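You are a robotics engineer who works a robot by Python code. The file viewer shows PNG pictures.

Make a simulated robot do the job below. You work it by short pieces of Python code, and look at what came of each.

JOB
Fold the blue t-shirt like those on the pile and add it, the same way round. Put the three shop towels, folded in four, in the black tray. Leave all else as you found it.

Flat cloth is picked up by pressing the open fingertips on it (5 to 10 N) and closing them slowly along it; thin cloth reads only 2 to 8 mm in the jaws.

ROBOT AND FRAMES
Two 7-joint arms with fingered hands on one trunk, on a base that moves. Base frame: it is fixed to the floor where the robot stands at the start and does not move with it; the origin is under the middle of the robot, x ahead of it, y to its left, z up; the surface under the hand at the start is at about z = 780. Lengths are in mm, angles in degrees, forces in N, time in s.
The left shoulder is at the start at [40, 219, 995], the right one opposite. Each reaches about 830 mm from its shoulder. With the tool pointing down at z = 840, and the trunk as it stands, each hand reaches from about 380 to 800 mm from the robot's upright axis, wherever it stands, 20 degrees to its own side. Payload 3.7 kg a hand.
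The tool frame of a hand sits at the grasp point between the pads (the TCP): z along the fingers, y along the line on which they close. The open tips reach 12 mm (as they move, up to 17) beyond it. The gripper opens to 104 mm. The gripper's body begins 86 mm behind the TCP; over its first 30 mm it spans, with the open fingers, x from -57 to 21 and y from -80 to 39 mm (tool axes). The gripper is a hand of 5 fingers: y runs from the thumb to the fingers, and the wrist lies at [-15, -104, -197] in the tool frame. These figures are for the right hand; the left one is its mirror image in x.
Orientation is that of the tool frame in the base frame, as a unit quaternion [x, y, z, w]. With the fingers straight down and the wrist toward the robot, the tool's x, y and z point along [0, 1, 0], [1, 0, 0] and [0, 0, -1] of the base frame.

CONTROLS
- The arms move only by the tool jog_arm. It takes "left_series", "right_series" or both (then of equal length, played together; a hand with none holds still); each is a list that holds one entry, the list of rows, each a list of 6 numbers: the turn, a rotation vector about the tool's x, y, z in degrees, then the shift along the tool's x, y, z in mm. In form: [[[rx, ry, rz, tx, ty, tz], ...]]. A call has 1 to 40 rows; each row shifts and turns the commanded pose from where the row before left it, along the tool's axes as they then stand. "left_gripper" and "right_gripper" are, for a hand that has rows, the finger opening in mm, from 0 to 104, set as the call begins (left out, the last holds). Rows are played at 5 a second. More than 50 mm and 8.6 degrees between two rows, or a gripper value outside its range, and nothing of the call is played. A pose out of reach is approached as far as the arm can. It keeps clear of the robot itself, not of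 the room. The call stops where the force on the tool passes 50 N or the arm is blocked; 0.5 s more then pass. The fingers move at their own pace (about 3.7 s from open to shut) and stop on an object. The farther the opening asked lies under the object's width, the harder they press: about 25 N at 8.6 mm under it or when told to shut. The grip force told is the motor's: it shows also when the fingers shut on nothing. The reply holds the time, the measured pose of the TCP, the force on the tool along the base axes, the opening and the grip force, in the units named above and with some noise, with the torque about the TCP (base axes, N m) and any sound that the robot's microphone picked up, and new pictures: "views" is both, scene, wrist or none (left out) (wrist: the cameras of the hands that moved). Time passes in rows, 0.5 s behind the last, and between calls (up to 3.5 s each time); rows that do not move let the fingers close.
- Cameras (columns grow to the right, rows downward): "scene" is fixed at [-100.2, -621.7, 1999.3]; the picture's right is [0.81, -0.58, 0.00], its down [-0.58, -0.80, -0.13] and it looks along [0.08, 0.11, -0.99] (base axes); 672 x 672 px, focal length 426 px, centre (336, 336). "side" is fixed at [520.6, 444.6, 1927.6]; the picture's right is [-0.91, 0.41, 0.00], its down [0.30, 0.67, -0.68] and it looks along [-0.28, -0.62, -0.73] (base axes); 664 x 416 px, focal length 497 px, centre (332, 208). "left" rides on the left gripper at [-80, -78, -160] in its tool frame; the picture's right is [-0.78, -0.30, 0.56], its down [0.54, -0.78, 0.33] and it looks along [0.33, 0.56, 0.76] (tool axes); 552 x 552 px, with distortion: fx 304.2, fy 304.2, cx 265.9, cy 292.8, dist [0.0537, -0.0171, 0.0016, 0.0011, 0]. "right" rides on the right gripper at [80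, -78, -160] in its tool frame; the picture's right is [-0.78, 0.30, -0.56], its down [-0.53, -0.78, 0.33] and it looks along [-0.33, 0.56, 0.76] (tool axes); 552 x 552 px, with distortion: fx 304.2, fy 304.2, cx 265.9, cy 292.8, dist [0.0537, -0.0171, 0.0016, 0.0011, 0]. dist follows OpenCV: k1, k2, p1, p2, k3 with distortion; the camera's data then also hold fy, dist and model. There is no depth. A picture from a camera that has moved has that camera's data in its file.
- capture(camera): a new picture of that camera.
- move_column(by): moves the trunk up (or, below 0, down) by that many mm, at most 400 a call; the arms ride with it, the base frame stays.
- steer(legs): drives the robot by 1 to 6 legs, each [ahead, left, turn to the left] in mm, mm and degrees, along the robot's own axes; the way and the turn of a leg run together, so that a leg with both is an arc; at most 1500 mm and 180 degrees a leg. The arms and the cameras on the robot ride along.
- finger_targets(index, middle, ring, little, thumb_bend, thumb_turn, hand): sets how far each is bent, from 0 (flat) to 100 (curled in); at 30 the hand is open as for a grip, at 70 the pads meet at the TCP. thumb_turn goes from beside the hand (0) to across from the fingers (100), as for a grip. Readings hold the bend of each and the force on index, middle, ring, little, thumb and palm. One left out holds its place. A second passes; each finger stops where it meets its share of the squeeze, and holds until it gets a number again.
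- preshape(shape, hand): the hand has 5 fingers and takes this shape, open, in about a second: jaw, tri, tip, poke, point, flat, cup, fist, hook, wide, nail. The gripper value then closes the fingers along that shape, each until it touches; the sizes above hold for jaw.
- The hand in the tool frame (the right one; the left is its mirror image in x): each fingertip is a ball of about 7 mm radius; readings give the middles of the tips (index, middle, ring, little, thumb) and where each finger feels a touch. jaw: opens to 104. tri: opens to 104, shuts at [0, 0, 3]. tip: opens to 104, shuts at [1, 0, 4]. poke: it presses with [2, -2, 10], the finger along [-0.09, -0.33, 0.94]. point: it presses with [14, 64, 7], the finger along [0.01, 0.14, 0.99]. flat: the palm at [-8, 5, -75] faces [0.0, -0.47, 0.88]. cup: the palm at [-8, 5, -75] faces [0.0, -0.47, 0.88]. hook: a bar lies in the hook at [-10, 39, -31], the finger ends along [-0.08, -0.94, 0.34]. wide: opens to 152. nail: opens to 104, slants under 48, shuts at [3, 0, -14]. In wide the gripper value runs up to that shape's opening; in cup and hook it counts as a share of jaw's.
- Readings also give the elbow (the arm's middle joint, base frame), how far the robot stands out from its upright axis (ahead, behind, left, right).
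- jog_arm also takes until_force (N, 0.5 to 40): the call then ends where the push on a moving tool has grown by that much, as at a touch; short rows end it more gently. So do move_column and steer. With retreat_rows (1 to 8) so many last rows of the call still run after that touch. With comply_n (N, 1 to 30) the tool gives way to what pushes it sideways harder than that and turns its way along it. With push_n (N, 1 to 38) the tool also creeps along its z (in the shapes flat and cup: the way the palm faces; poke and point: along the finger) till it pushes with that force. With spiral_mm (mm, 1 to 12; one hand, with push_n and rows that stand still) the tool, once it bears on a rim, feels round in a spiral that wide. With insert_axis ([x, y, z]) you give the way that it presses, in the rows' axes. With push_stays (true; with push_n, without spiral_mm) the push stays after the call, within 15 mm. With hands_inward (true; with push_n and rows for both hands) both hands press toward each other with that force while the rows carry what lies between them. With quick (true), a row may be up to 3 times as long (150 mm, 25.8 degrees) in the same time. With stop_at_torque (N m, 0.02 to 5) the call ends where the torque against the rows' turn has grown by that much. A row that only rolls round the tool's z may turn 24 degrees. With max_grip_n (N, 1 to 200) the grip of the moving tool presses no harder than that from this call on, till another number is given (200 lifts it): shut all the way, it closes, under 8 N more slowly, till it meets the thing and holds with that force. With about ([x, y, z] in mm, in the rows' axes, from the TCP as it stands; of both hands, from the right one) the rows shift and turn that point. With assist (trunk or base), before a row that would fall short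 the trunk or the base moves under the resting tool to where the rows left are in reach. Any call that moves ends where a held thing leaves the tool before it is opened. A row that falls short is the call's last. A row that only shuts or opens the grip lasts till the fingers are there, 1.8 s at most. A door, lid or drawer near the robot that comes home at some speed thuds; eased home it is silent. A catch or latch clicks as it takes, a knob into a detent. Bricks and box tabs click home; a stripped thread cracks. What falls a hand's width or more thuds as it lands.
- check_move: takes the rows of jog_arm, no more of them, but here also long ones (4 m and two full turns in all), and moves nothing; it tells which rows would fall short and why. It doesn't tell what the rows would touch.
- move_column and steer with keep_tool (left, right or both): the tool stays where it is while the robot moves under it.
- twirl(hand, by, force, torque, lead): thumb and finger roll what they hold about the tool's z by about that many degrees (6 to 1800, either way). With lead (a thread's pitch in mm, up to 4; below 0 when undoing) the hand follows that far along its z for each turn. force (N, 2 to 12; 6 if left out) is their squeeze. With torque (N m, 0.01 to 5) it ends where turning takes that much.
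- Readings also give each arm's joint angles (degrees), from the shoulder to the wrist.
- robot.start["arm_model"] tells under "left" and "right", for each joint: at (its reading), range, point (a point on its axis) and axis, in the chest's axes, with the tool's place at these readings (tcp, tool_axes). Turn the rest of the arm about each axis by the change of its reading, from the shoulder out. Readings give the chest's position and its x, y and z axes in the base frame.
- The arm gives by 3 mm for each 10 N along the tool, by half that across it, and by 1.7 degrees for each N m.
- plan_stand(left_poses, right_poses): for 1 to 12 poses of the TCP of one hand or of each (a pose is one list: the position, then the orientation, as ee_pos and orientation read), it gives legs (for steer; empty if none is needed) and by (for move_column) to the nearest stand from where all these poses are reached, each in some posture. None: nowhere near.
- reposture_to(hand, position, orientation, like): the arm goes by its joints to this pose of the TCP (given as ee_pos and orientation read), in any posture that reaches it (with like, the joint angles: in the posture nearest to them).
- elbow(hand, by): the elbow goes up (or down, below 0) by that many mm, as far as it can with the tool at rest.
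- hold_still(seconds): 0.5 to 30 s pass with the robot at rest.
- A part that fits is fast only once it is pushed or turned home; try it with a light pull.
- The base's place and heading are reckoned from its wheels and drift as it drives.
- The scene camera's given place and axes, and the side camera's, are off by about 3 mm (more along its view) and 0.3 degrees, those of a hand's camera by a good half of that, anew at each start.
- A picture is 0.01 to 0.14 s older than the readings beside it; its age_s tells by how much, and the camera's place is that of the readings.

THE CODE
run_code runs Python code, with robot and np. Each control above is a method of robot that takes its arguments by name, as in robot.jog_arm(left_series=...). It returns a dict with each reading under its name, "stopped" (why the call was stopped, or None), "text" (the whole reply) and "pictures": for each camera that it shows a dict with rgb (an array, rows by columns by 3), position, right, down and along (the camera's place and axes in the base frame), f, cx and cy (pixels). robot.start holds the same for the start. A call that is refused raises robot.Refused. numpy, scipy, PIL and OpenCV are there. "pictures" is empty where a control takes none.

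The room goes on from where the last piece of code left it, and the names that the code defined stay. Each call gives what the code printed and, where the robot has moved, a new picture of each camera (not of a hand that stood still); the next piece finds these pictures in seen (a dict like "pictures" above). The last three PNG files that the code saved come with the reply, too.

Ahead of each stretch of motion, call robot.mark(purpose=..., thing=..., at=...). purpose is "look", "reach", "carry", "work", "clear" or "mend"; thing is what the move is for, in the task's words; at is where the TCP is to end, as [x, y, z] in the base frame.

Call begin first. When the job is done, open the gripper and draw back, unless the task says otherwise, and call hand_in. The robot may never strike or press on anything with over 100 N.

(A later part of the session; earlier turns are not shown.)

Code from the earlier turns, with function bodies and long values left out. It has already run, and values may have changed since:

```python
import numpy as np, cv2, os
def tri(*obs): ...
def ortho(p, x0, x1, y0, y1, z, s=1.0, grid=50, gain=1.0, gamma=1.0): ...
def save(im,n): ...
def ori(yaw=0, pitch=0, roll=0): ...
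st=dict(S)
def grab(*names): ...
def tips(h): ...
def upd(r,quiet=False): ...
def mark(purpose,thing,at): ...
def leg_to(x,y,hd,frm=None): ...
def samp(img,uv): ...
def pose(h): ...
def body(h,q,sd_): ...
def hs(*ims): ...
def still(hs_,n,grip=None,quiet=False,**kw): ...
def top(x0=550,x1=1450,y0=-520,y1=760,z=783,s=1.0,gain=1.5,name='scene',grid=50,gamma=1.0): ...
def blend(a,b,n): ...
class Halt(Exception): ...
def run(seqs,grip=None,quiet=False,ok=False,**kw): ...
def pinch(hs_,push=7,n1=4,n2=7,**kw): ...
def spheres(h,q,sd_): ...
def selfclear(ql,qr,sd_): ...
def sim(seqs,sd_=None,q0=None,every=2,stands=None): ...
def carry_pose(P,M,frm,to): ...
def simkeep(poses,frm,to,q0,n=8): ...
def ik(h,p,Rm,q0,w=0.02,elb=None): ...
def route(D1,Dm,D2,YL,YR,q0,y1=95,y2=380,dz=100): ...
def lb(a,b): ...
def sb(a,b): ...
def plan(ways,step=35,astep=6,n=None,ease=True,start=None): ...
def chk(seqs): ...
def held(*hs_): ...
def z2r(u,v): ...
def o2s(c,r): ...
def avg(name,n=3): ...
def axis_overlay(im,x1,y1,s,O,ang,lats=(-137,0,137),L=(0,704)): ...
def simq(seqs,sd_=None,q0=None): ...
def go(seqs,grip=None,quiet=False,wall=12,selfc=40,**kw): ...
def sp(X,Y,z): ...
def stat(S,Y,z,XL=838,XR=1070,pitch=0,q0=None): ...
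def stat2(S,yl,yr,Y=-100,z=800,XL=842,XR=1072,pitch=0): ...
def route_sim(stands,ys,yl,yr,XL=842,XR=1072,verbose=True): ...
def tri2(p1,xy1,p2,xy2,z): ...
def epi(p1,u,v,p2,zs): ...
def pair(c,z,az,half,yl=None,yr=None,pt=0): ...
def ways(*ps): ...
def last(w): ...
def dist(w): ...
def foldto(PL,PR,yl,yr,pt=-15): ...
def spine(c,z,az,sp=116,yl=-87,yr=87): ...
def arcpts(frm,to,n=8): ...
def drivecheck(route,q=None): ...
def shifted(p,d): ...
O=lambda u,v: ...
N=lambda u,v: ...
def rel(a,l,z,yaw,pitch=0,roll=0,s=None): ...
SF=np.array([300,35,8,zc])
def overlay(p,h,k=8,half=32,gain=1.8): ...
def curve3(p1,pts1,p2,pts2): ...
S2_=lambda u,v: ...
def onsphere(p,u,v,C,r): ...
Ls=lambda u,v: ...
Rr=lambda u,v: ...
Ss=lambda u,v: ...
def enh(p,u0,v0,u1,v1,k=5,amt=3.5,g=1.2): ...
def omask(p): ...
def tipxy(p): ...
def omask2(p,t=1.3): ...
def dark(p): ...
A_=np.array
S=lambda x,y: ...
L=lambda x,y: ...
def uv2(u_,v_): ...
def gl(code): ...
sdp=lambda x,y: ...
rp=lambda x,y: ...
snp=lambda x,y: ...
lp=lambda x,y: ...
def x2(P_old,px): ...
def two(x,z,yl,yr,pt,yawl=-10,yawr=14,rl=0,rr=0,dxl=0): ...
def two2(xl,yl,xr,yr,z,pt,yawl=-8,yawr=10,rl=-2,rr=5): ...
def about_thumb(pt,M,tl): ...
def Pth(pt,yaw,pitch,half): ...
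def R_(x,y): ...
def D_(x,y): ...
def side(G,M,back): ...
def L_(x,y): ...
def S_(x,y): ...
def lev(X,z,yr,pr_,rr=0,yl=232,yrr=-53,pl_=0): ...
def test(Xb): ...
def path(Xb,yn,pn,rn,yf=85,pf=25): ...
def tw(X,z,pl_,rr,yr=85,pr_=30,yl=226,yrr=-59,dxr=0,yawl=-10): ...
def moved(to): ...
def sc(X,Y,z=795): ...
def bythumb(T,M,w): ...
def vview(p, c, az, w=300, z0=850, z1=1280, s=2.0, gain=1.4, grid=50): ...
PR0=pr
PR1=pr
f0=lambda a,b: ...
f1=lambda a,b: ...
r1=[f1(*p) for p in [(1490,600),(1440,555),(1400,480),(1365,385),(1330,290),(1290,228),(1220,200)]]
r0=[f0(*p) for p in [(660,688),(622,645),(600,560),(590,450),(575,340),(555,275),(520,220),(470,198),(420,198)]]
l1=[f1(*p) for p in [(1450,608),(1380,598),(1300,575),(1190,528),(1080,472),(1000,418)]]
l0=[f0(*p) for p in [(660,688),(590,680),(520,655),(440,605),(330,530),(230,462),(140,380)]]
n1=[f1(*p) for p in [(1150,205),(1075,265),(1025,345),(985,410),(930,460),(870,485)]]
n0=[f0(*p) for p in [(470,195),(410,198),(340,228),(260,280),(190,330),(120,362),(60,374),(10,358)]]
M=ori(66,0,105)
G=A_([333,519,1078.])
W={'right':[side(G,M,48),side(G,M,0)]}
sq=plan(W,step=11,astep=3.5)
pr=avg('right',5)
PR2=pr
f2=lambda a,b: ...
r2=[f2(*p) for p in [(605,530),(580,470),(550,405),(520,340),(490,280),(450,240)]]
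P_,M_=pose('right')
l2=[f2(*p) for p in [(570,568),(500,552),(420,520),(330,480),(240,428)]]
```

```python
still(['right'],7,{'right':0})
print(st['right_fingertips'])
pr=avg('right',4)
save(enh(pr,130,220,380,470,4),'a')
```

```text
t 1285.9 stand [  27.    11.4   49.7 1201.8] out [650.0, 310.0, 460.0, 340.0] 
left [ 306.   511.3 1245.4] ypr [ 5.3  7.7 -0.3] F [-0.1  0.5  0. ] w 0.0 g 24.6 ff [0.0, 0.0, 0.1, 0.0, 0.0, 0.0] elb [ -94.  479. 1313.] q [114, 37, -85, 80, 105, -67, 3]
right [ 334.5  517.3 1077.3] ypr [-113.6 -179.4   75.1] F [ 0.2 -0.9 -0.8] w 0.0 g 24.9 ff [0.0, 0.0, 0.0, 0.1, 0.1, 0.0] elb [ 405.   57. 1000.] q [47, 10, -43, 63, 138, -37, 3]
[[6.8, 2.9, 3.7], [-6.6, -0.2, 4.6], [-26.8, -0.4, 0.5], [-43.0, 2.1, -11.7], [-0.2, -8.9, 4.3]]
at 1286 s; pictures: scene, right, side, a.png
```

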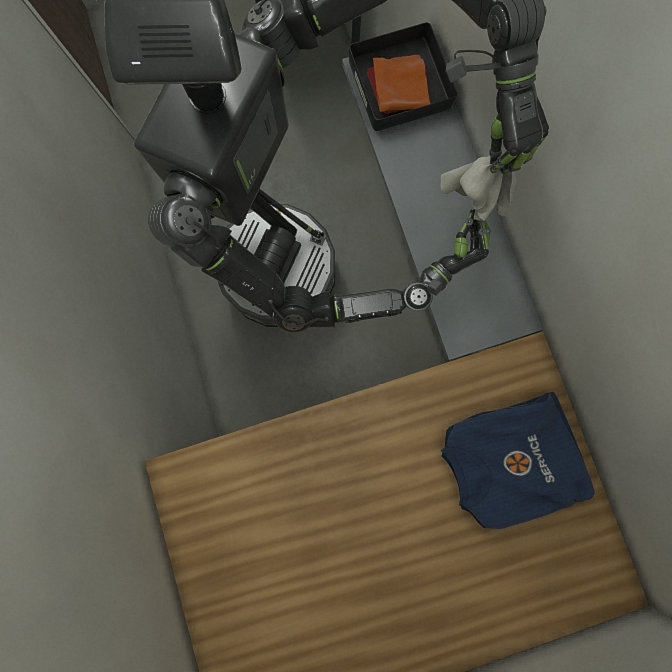

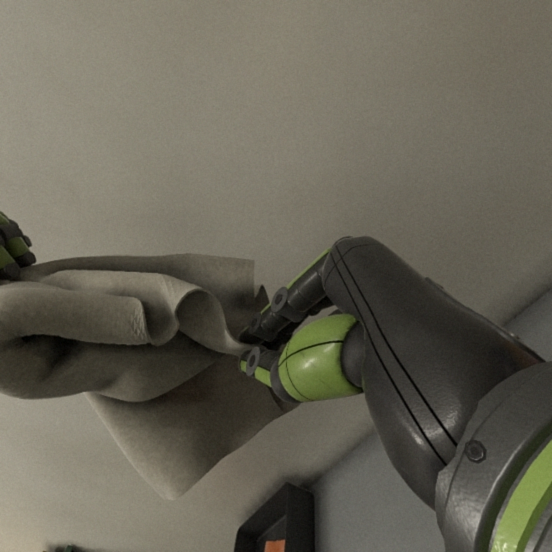

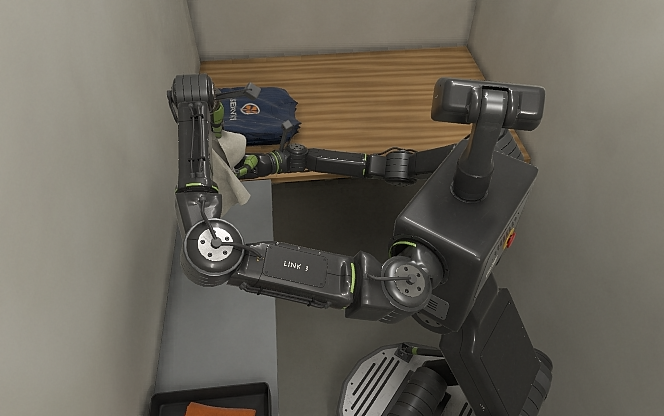

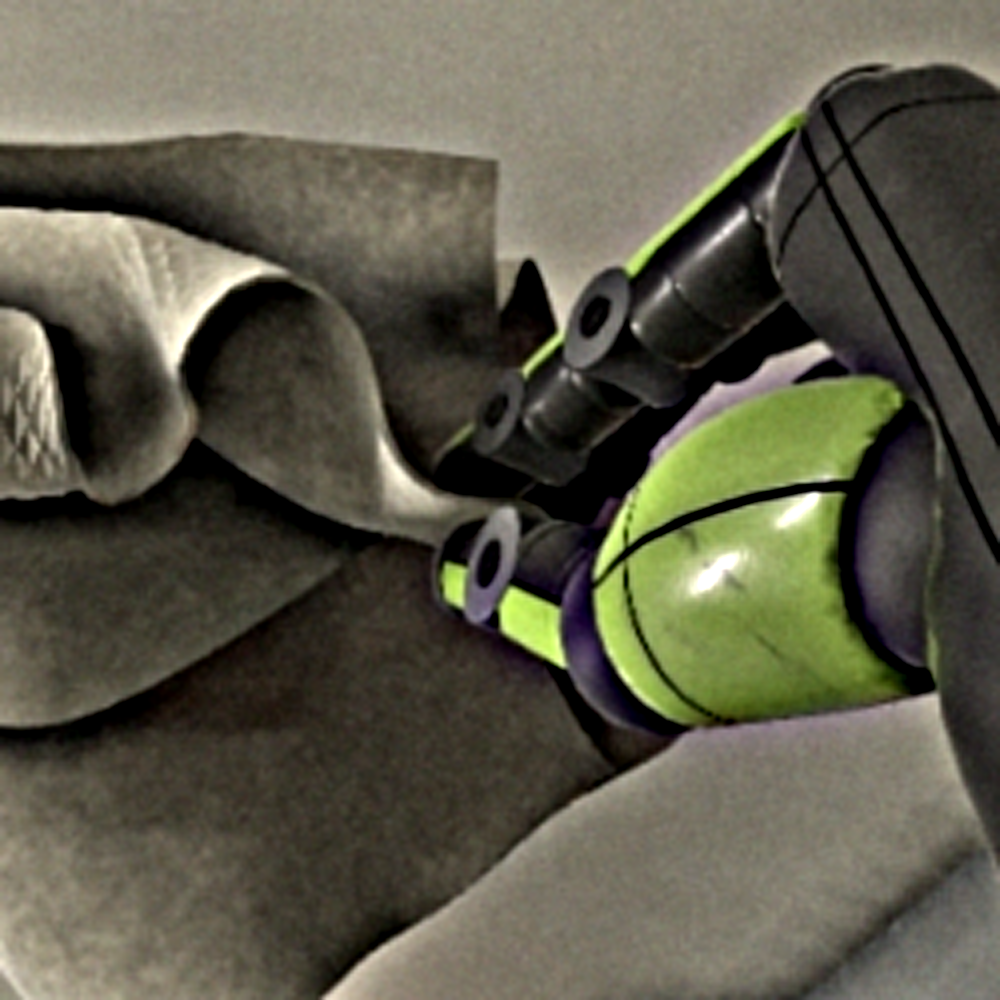

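```python
W={'right':[(A_([385,470,1100.]),ori(64,0,78)),(A_([415,432,1150.]),ori(60,0,42)),(A_([428,415,1190.]),ori(55,0,14))],
   'left':[(A_([308,514,1226.]),ori(-8,6)),(A_([310,516,1208.]),ori(-24,3)),(A_([312,516,1195.]),ori(-36,0))]}
sq=plan(W,step=20,astep=6.5); print(len(sq['right']),[round(np.linalg.norm(a[0]-b[0])) for a,b in zip(sq['left'],sq['right'])])
q,t,c_,s_,e=simq(sq); print(t)
```

```text
18 [168, 164, 160, 157, 155, 153, 151, 149, 148, 147, 146, 146, 147, 148, 150, 151, 153, 154]
sim right 18 rows (176, 'lf-Lwall', 0) ikerr 0.0 q [111, 28, -88, 85, 85, -71, 60] elb [ 494.   20. 1307.]
sim left 18 rows (72, 'wr-Lwall', 17) ikerr 0.0 q [105, 23, -78, 51, 120, -90, -51] elb [  -9.  473. 1282.]
   self (93, 'Llf-Rif', 17)
at 1286 s; pictures: none, as the robot has not moved
```

```python
mark('work','white shop towel',W['right'][-1][0])
go(sq,selfc=30)
print(st['left_fingertips'],st['right_fingertips'])
pl=avg('left',4); pr=avg('right',4); ps=avg('scene',6)
save(np.hstack([enh(pl,150,200,552,552,2),enh(pr,0,200,402,552,2)]),'a')
save(enh(ps,400,120,560,270,6),'b')
```

```text
sim right 18 rows (176, 'lf-Lwall', 0) ikerr 0.0 q [111, 28, -88, 85, 85, -71, 60] elb [ 494.   20. 1307.]
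sim left 18 rows (72, 'wr-Lwall', 17) ikerr 0.0 q [105, 23, -78, 51, 120, -90, -51] elb [  -9.  473. 1282.]
   self (93, 'Llf-Rif', 17)
t 1290.8 stand [  27.    11.4   49.7 1201.1] out [640.0, 320.0, 400.0, 420.0] 
left [ 312.5  515.9 1194.4] ypr [-36.   -0.4   0.1] F [0.6 0.2 0.2] w 0.0 g 24.8 ff [0.0, 0.0, 0.0, 0.0, 0.1, 0.0] elb [ -11.  471. 1282.] q [105, 23, -77, 51, 119, -90, -50]
right [ 426.9  414.9 1190.4] ypr [55.2  0.  14. ] F [-0.3 -0.9 -0.9] w 0.0 g 25.2 ff [0.0, 0.1, 0.1, 0.0, 0.0, 0.1] elb [ 488.   13. 1323.] q [115, 28, -94, 86, 88, -68, 60]
[[-7.0, 3.0, 4.0], [8.6, 3.5, 6.5], [27.4, -0.1, -0.7], [41.3, 2.0, -13.4], [-0.6, -9.0, 3.6]] [[6.8, 2.9, 3.7], [-7.3, 1.5, 2.5], [-26.8, -0.4, 0.5], [-43.0, 2.1, -11.7], [-0.2, -8.9, 4.3]]
at 1293 s; pictures: scene, right, left, side, a.png, b.png
```

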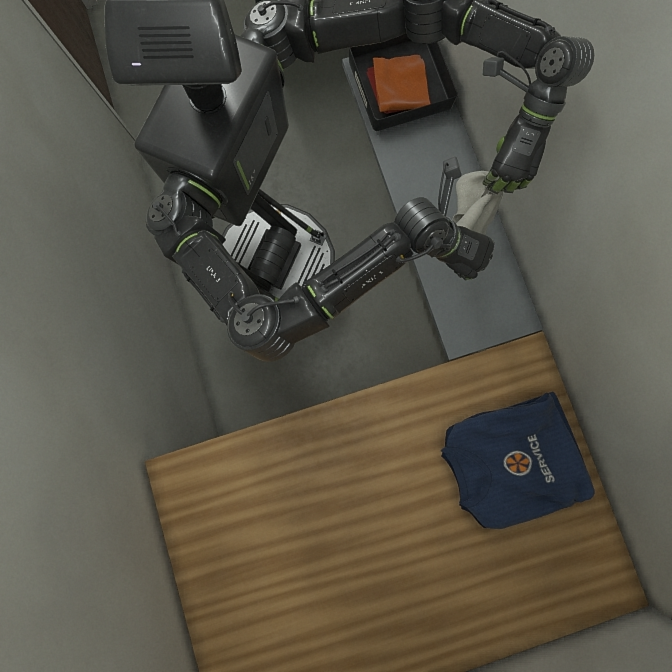

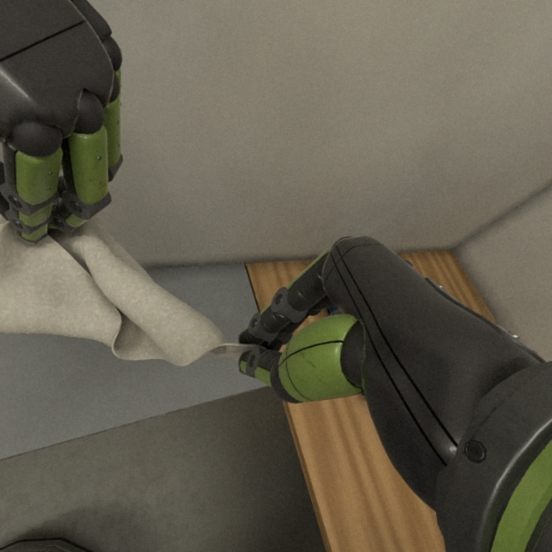

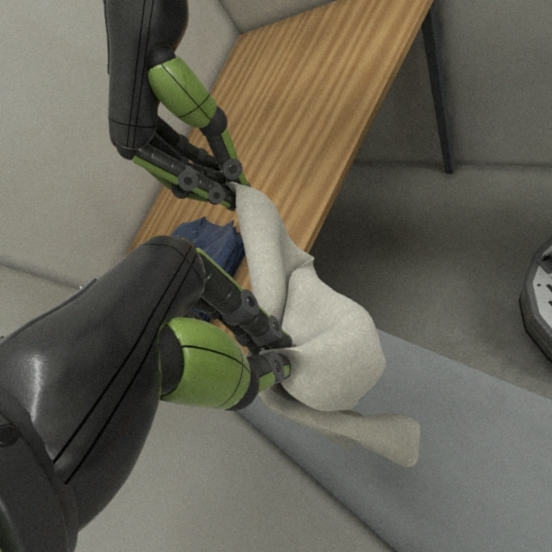

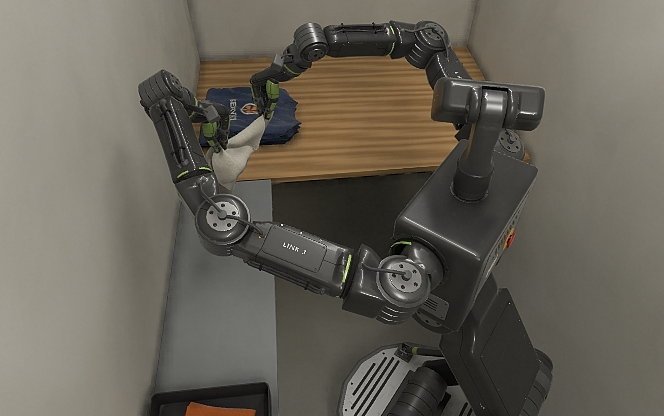

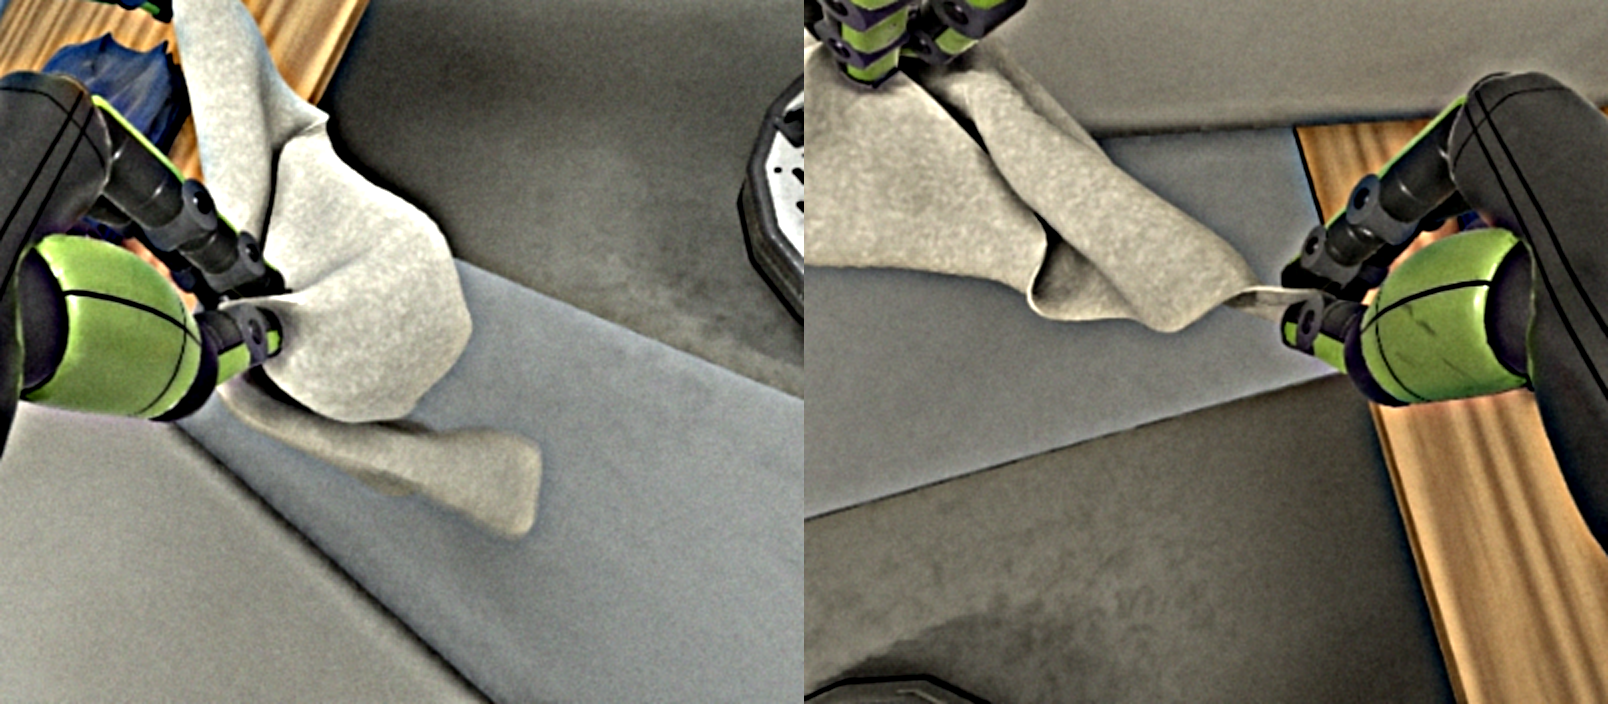

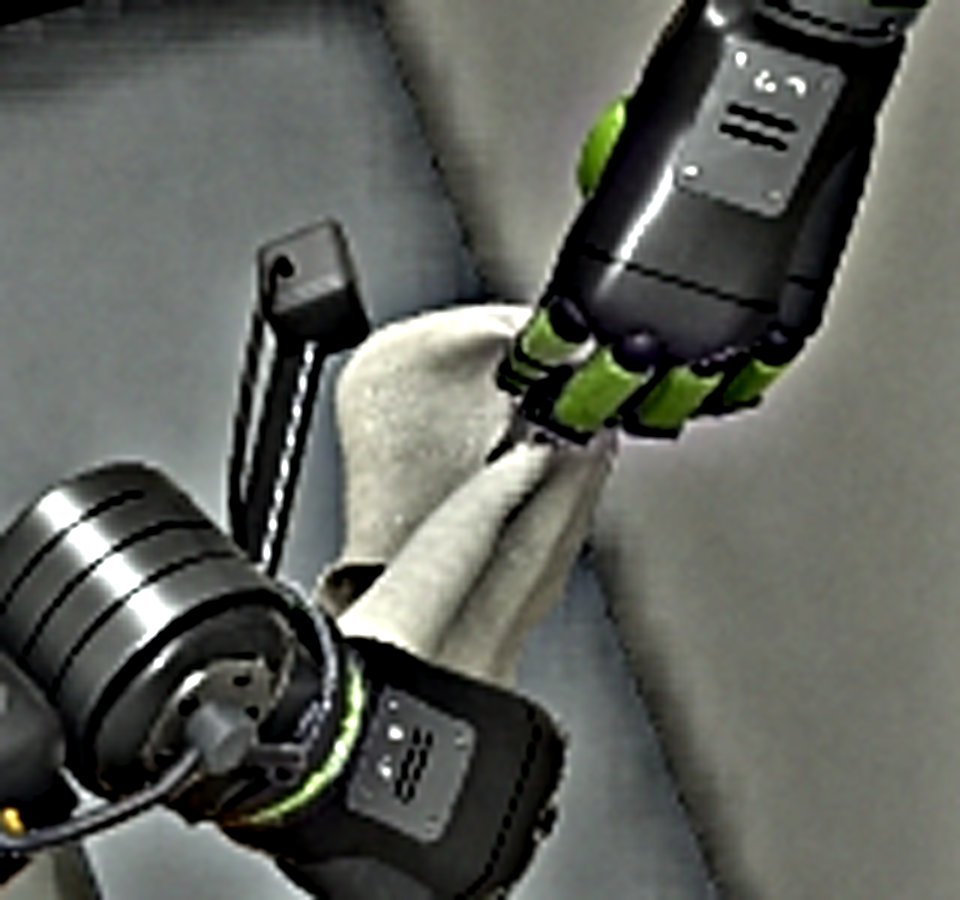

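```python
print({k:v for k,v in st.items() if 'bend' in k})
upd(robot.finger_targets(middle=42,ring=42,little=42,hand='left'))
print(st['left_fingertips'],st['right_fingertips'])
pl=avg('left',4); pr=avg('right',4); ps=avg('scene',6)
save(np.hstack([enh(pl,150,150,552,552,2),enh(pr,0,150,402,552,2)]),'a')
save(enh(ps,400,120,560,270,6),'b')
```

```text
{'left_bend': [70.0, 70.0, 72.0, 72.0, 70.0, 100.0], 'right_bend': [70.0, 72.0, 72.0, 72.0, 70.0, 100.0]}
t 1293.9 stand [  27.    11.4   49.7 1201.1] out [640.0, 320.0, 400.0, 420.0] 
left [ 312.5  515.9 1194.5] ypr [-36.   -0.4   0.1] F [0.5 0.3 0.4] w 12.6 g 0.1 ff [0.1, 0.0, 0.0, 0.1, 0.0, 0.0] elb [ -11.  471. 1282.] q [105, 23, -77, 51, 119, -90, -50]
right [ 426.8  415.  1190.2] ypr [55.2  0.  14. ] F [-0.3 -1.  -1.1] w 0.0 g 25.0 ff [0.0, 0.0, 0.1, 0.0, 0.0, 0.1] elb [ 488.   13. 1322.] q [115, 28, -94, 86, 88, -68, 60]
[[-4.9, -6.4, -0.7], [10.2, 35.4, 4.9], [26.9, 31.4, 2.0], [42.0, 42.6, -12.2], [5.2, 17.1, -8.6]] [[6.8, 2.9, 3.7], [-7.3, 1.5, 2.5], [-26.8, -0.4, 0.5], [-43.0, 2.1, -11.7], [-0.2, -8.9, 4.3]]
at 1298 s; pictures: scene, left, side, a.png, b.png
```

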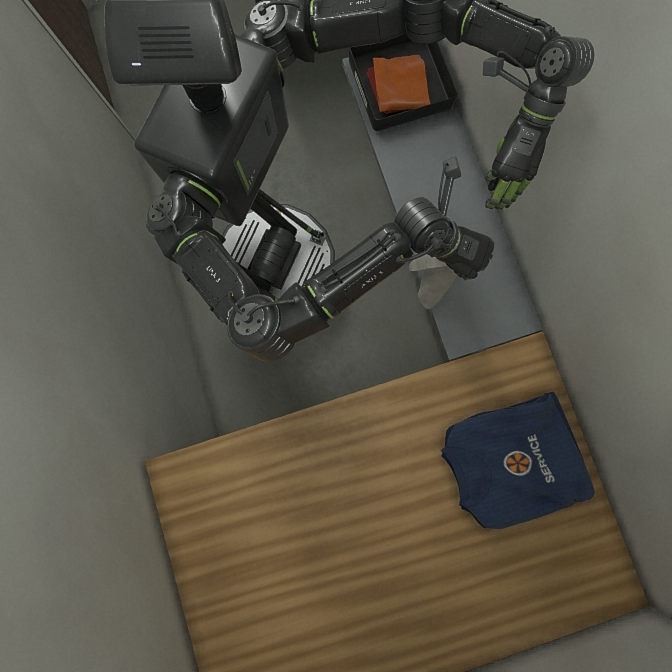

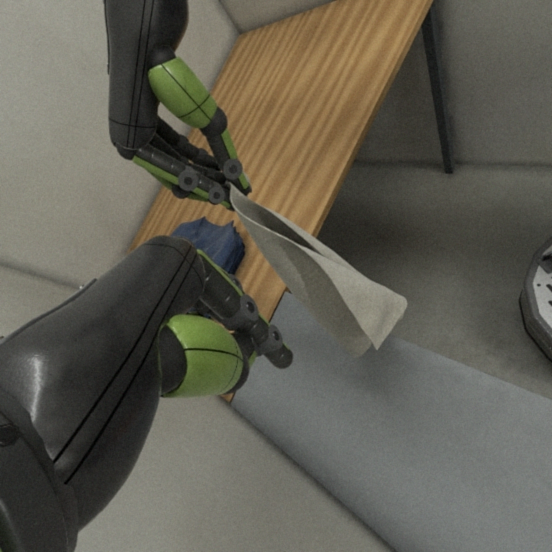

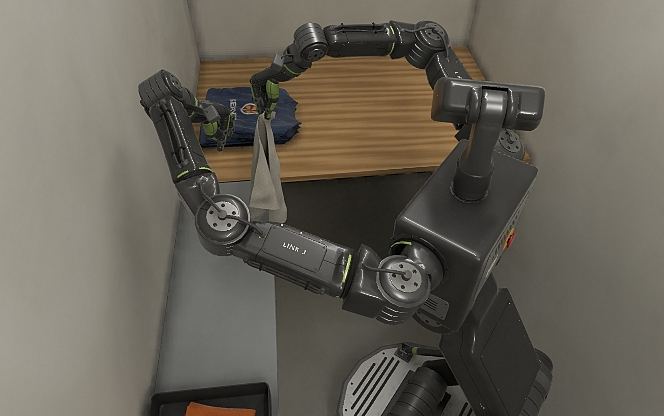

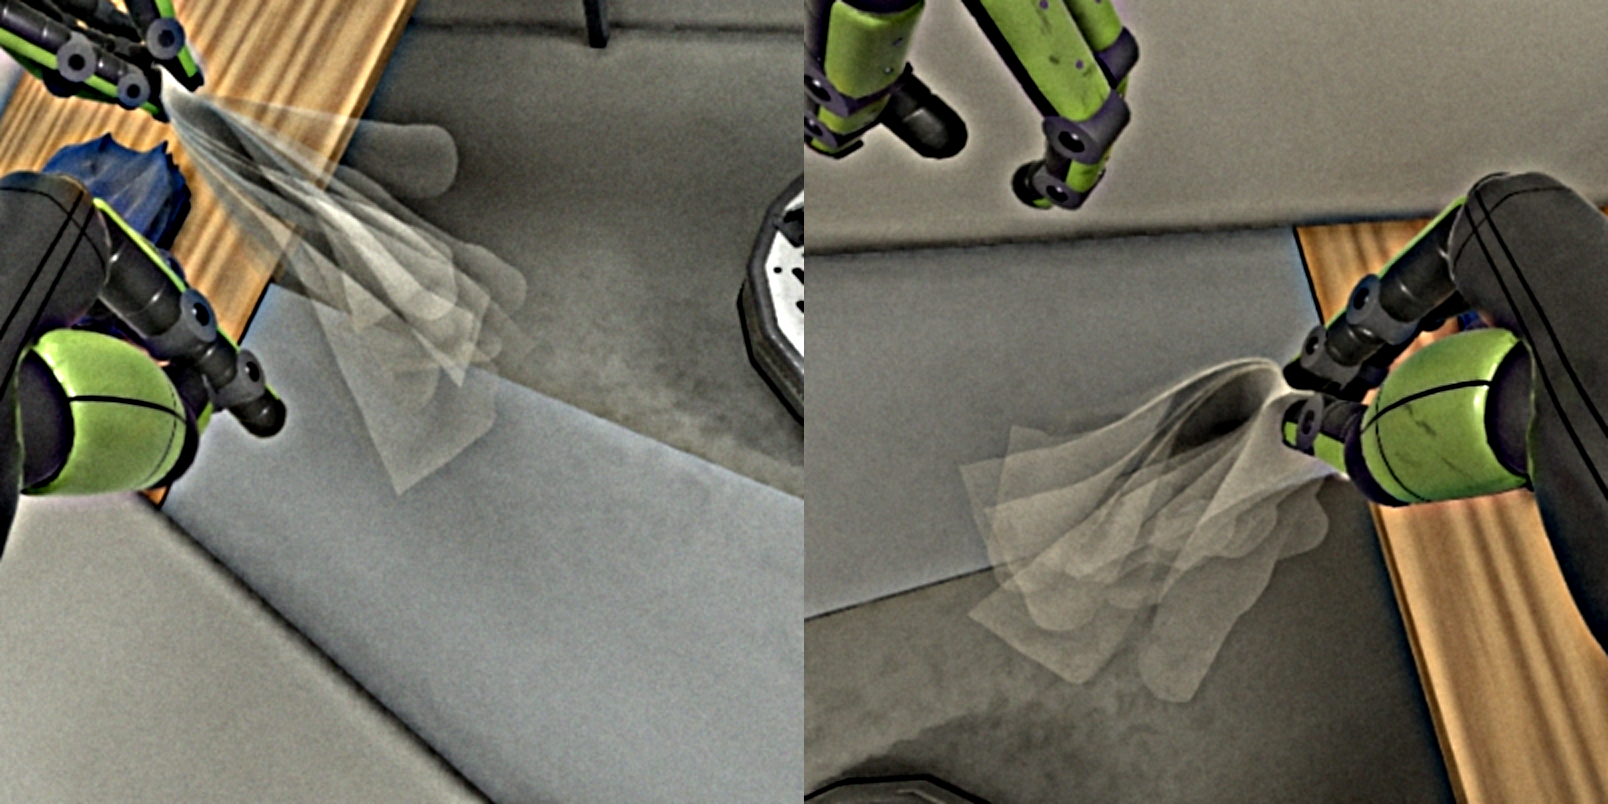

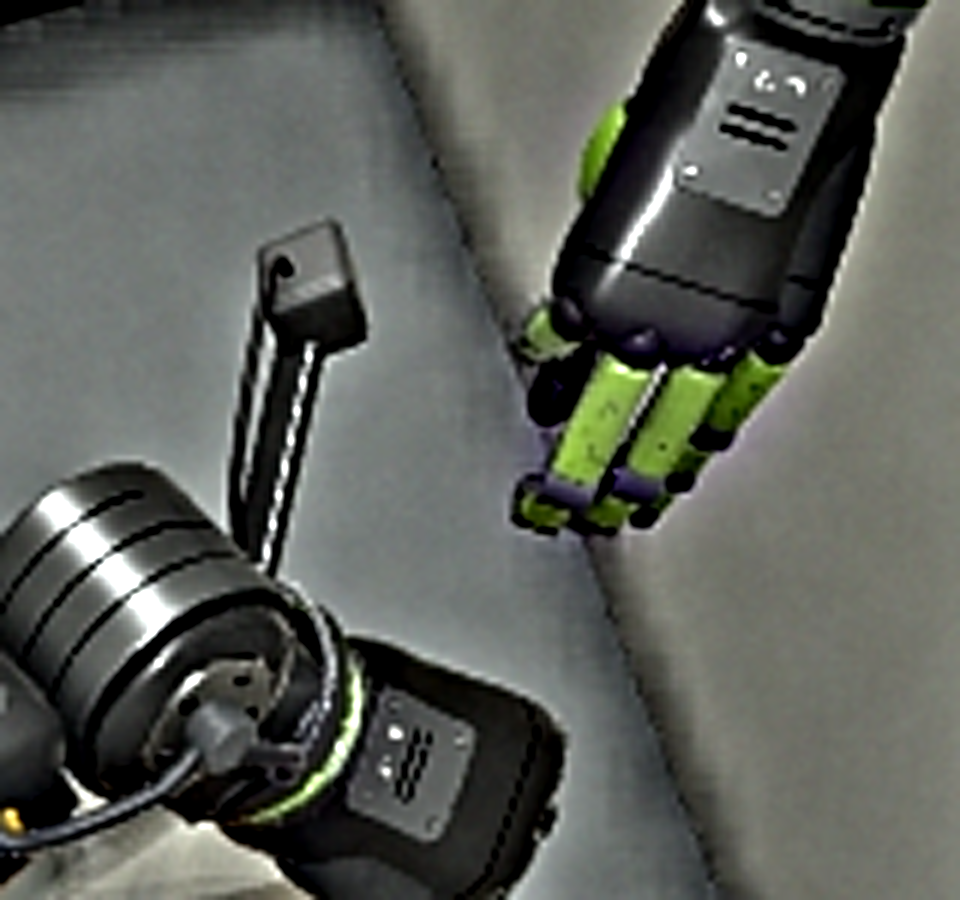

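```python
for _ in range(12): grab('side')
pl=avg('left',4); pr=avg('right',4); sd=avg('side',6)
save(np.hstack([enh(pl,200,150,460,410,3),enh(pr,60,270,320,530,3)]),'a')
save(enh(sd,215,90,325,250,6),'b')
```

```text
at 1304 s; pictures: a.png, b.png
```

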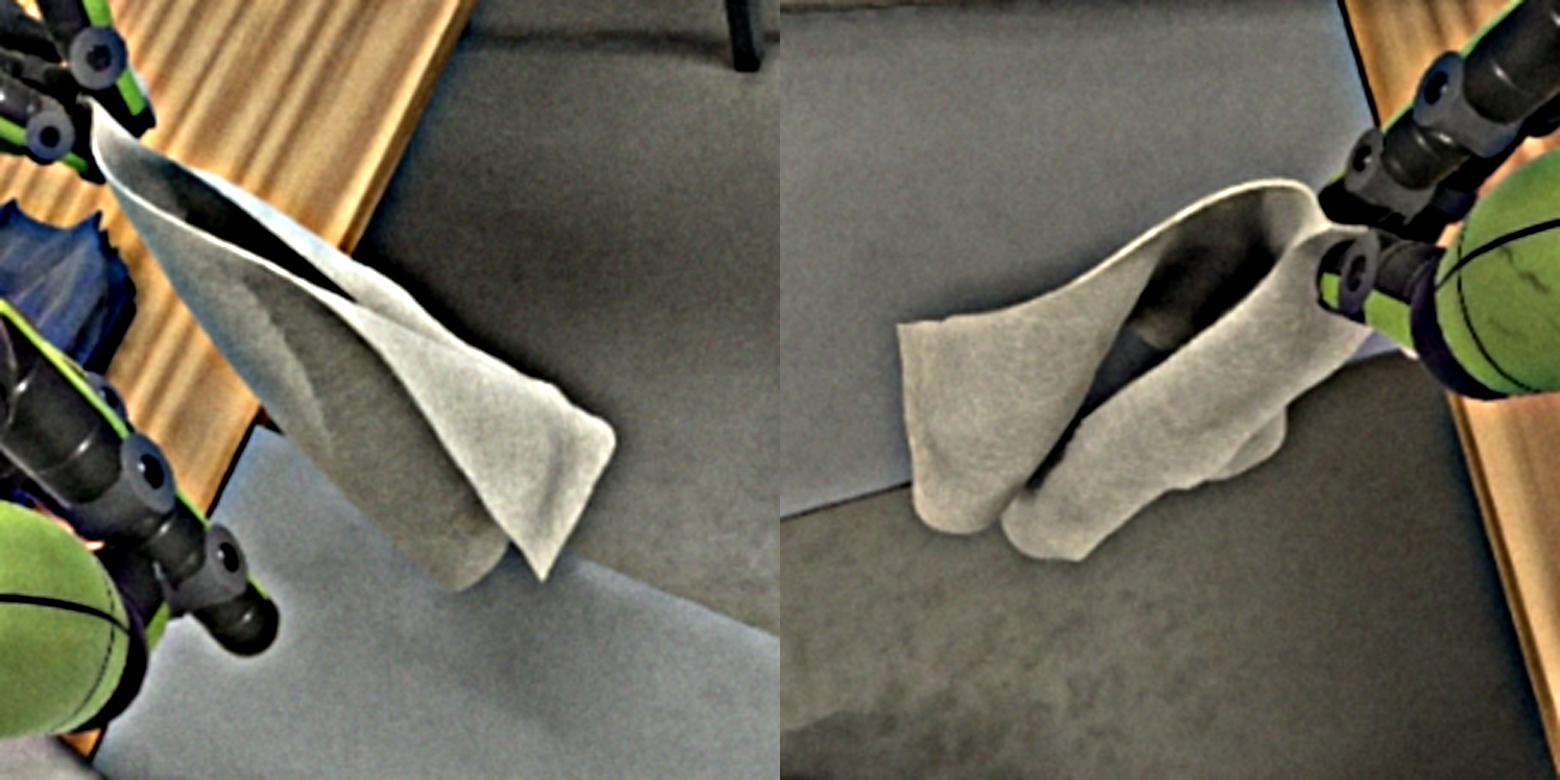

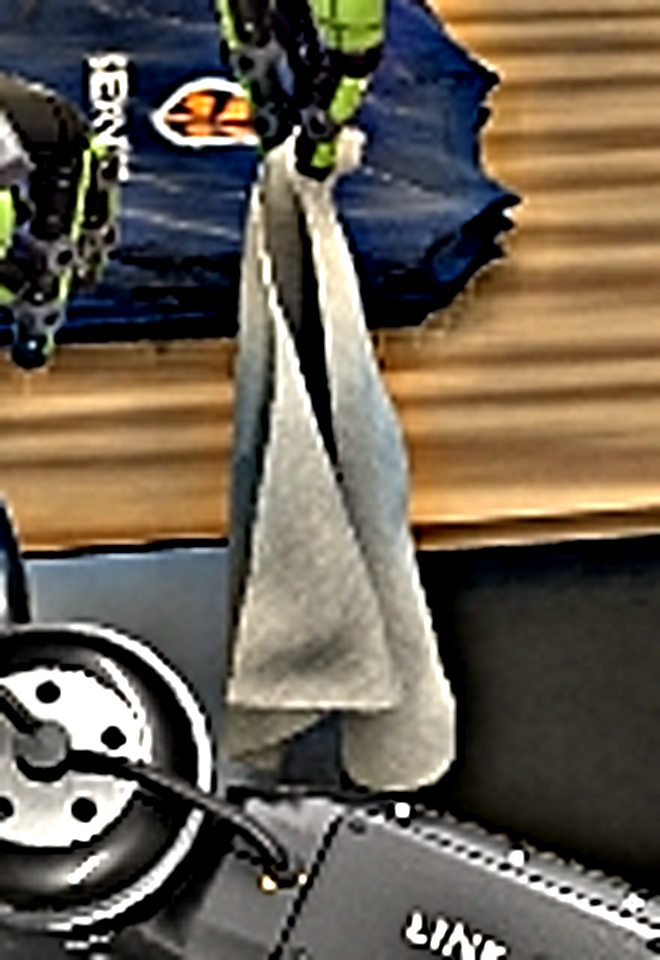

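```python
print('C',tri((pl,381,344),(pr,99,377.7),(sd,253,208)))
print('C lr',tri((pl,381,344),(pr,99,377.7)))
print('fold',tri((pl,200+612/3,150+450/3),(pr,60+145/3,270+522/3),(sd,215+398/6,90+706/6)))
gl=lambda a,b:(200+a/3,150+b/3); gr=lambda a,b:(60+(a-780)/3,270+b/3)
lip_l=[gl(*p) for p in [(543,582),(505,530),(450,450),(400,375),(352,312),(270,268),(170,215),(110,175)]]
lip_r=[gr(*p) for p in [(897,323),(950,318),(1020,305),(1080,278),(1140,240),(1200,205),(1270,182),(1305,187),(1325,220)]]
for P,e in curve3(pl,lip_l,pr,lip_r): print(P,e)
```

```text
C (array([324.6, 468. , 973.4]), [0.6, 0.7, 1.0])
C lr (array([324.5, 468.4, 975.1]), [0.2, 0.2])
fold (array([329.7, 399.2, 957.1]), [5.0, 1.0, 5.9])
[324.8 468.4 974.4] 0.0
[ 333.9  458.9 1010.4] 0.0
[ 344.2  446.1 1060.6] 0.2
[ 351.2  436.2 1101.6] 0.0
[ 358.8  429.3 1130.4] 0.0
[ 376.8  429.8 1152.3] 0.0
[ 395.7  431.5 1179.9] 0.0
[ 413.3  428.4 1191.4] 0.2
at 1304 s; pictures: none, as the robot has not moved
```

```python
W={'right':[(A_([418,402,1250.]),ori(62,0,14))]}
sq=plan(W,step=14)
mark('carry','white shop towel',[850,70,1250])
go(sq,selfc=30)
drivecheck([SF]); print(leg_to(*SF))
```

```text
sim right 7 rows (265, 'if-Lwall', 0) ikerr 0.0 q [118, 28, -89, 80, 96, -73, 49] elb [ 482.   11. 1340.]
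   self (91, 'Llf-Rif', 0)
t 1306.1 stand [  27.    11.4   49.7 1202. ] out [640.0, 310.0, 400.0, 420.0] 
left [ 312.5  515.9 1194.5] ypr [-36.   -0.4   0.1] F [0.7 0.3 0.6] w 13.7 g 0.1 ff [0.1, 0.1, 0.1, 0.1, 0.0, 0.0] elb [ -11.  471. 1282.] q [105, 23, -77, 51, 119, -90, -50]
right [ 417.7  401.6 1249.8] ypr [61.8  0.  14.2] F [-0.5 -0.7 -1.3] w 0.0 g 25.4 ff [0.1, 0.1, 0.0, 0.0, 0.0, 0.0] elb [ 482.    7. 1342.] q [119, 28, -89, 81, 96, -72, 49]
drive ((82, 'wr-Lwall', 'left'), [59.0, 25.0, 44.0])
Traceback (most recent call last):
  File "code457", line 5, in <module>
    drivecheck([SF]); print(leg_to(*SF))
                            ~~~~~~^^^^^
  File "code7", line 97, in leg_to
    s=stand() if frm is None else frm;d=Rz(-s[2])[:2,:2]@np.array([x-s[0],y-s[1]]);th=np.radians(hd-s[2])
                                            ~^^^
IndexError: invalid index to scalar variable.
at 1306 s; pictures: scene, right, side
```

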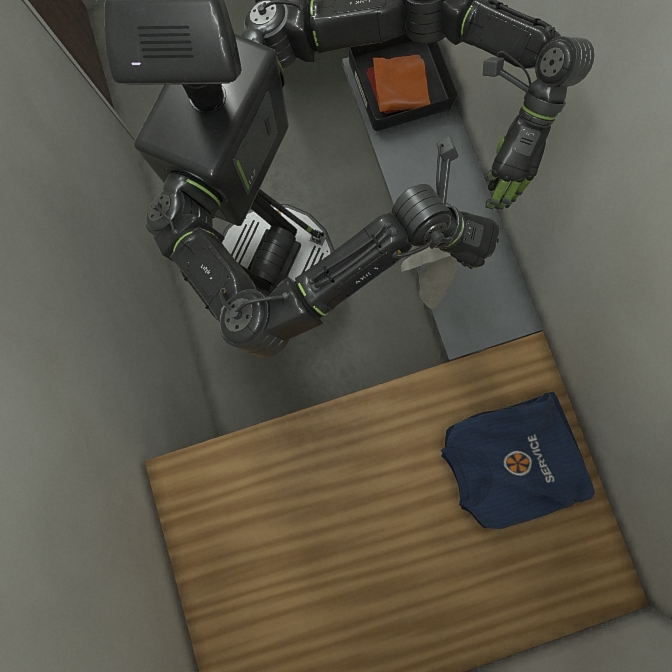

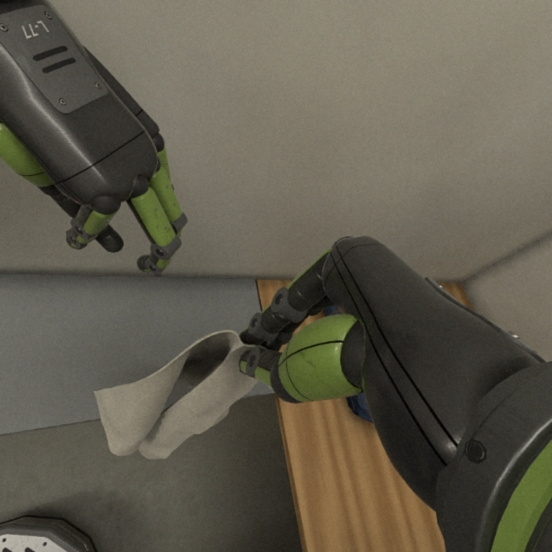

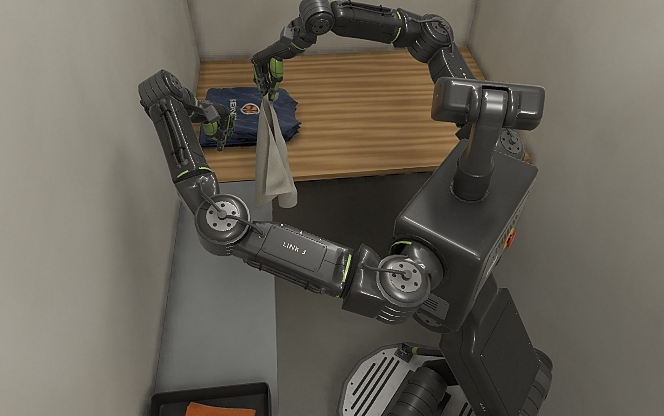

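```python
print(SF, leg_to(*SF[:3]))
upd(robot.steer(legs=[leg_to(*SF[:3])]))
for _ in range(16): grab('side')
pl=avg('left',4); pr=avg('right',4); sd=avg('side',6); ps=avg('scene',4)
save(np.hstack([ortho(p,550,1450,-520,760,781,0.45,100,1.3) for p in (ps,pl,pr)]),'a')
save(np.hstack([pl['rgb'],pr['rgb']]),'b')
```

```text
[ 300.    35.     8.  1202.8] [256.15959481392576, -113.47488631312228, -41.68]
t 1310.1 stand [ 308.    36.6    7.4 1202.1] out [640.0, 310.0, 400.0, 420.0] 
left [ 857.1  216.7 1194.3] ypr [-78.4  -0.2  -0. ] F [ 0.  -0.1  0.5] w 13.7 g 0.1 ff [0.0, 0.1, 0.0, 0.1, 0.0, 0.0] elb [ 590.  402. 1282.] q [104, 23, -77, 52, 119, -90, -50]
right [ 861.8   60.7 1249. ] ypr [19.5 -0.  14.1] F [-1.  -0.1 -1.1] w 0.0 g 24.7 ff [0.0, 0.0, 0.1, 0.0, 0.1, 0.0] elb [ 642. -273. 1341.] q [119, 28, -89, 81, 96, -72, 49]
at 1316 s; pictures: scene, right, left, side, a.png, b.png
```

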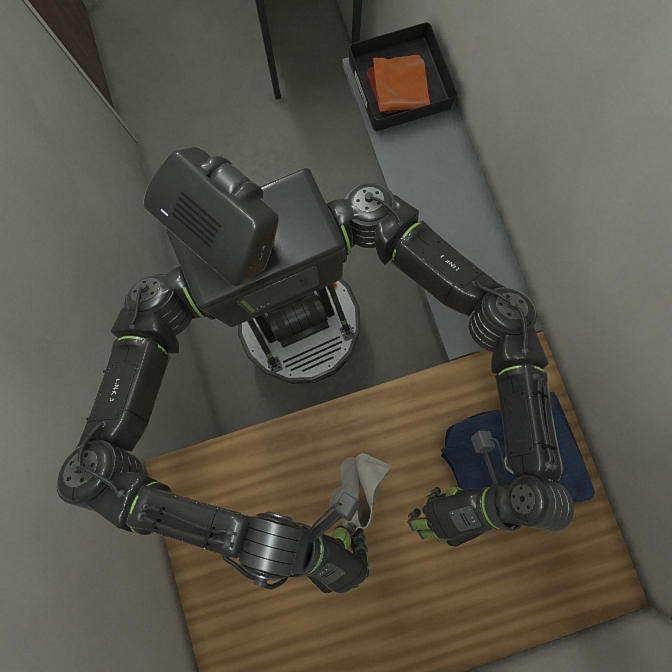

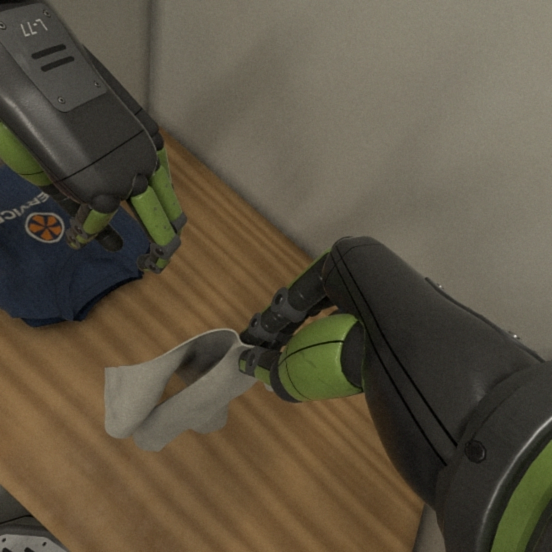

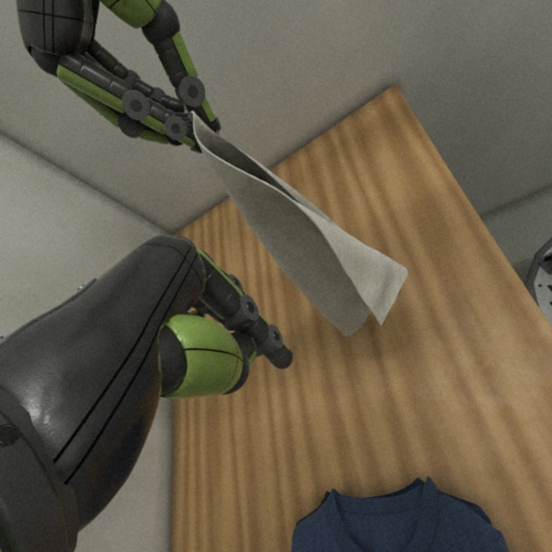

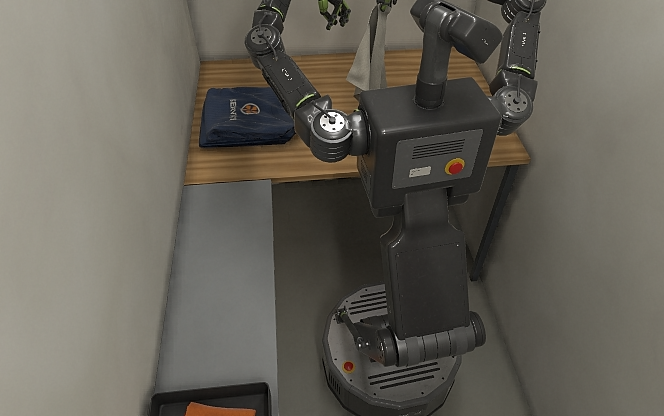

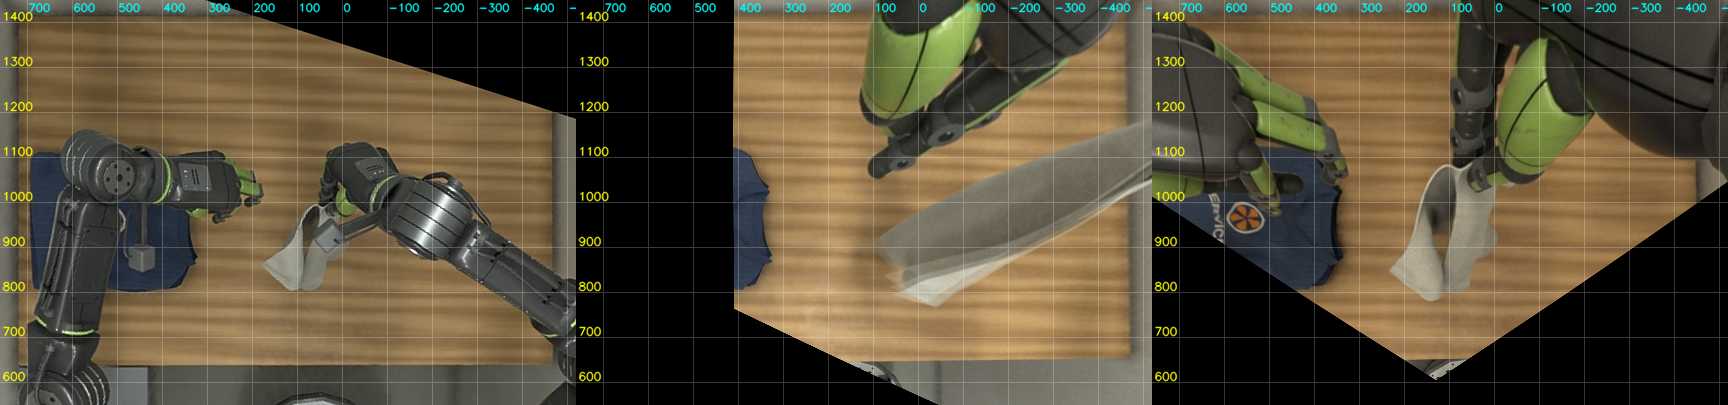

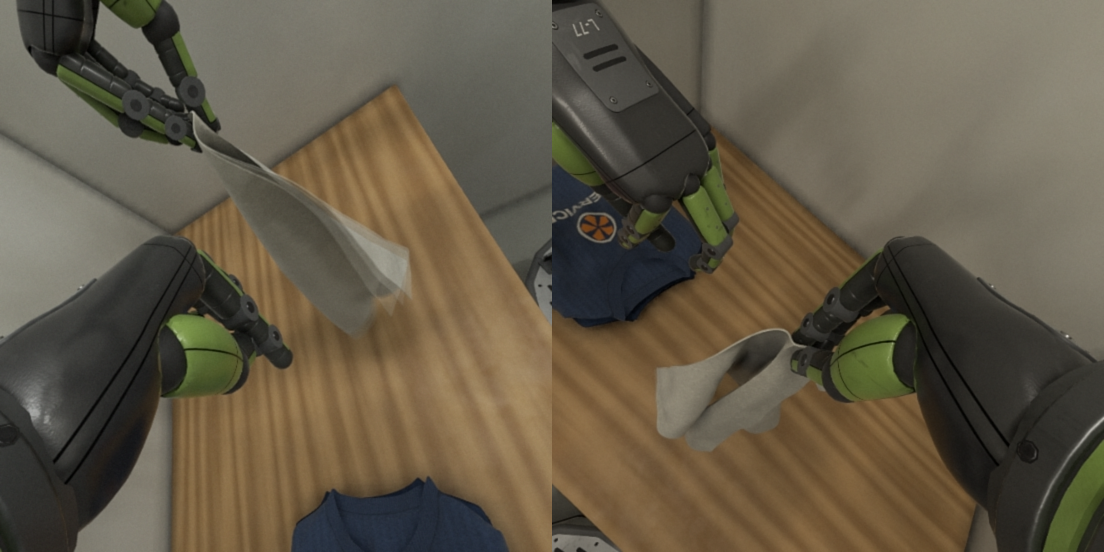

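```python
pl=avg('left',3); pr=avg('right',3); ps=avg('scene',4); sd=avg('side',4)
save(np.vstack([ortho(p,600,720,-520,200,781,1.8,20,1.3) for p in (ps,pl)]+[ortho(p,780,1120,200,520,830,1.8*720/320/2,20,1.6) for p in ()]),'a')
save(np.hstack([ortho(p,780,1120,260,460,830,2.4,20,1.8) for p in (ps,pl,pr)]),'b')
save(np.hstack([enh(pl,320,220,440,350,5),enh(pr,80,330,200,460,5),enh(ps,345,445,405,510,10)]),'c')
```

```text
at 1316 s; pictures: a.png, b.png, c.png
```

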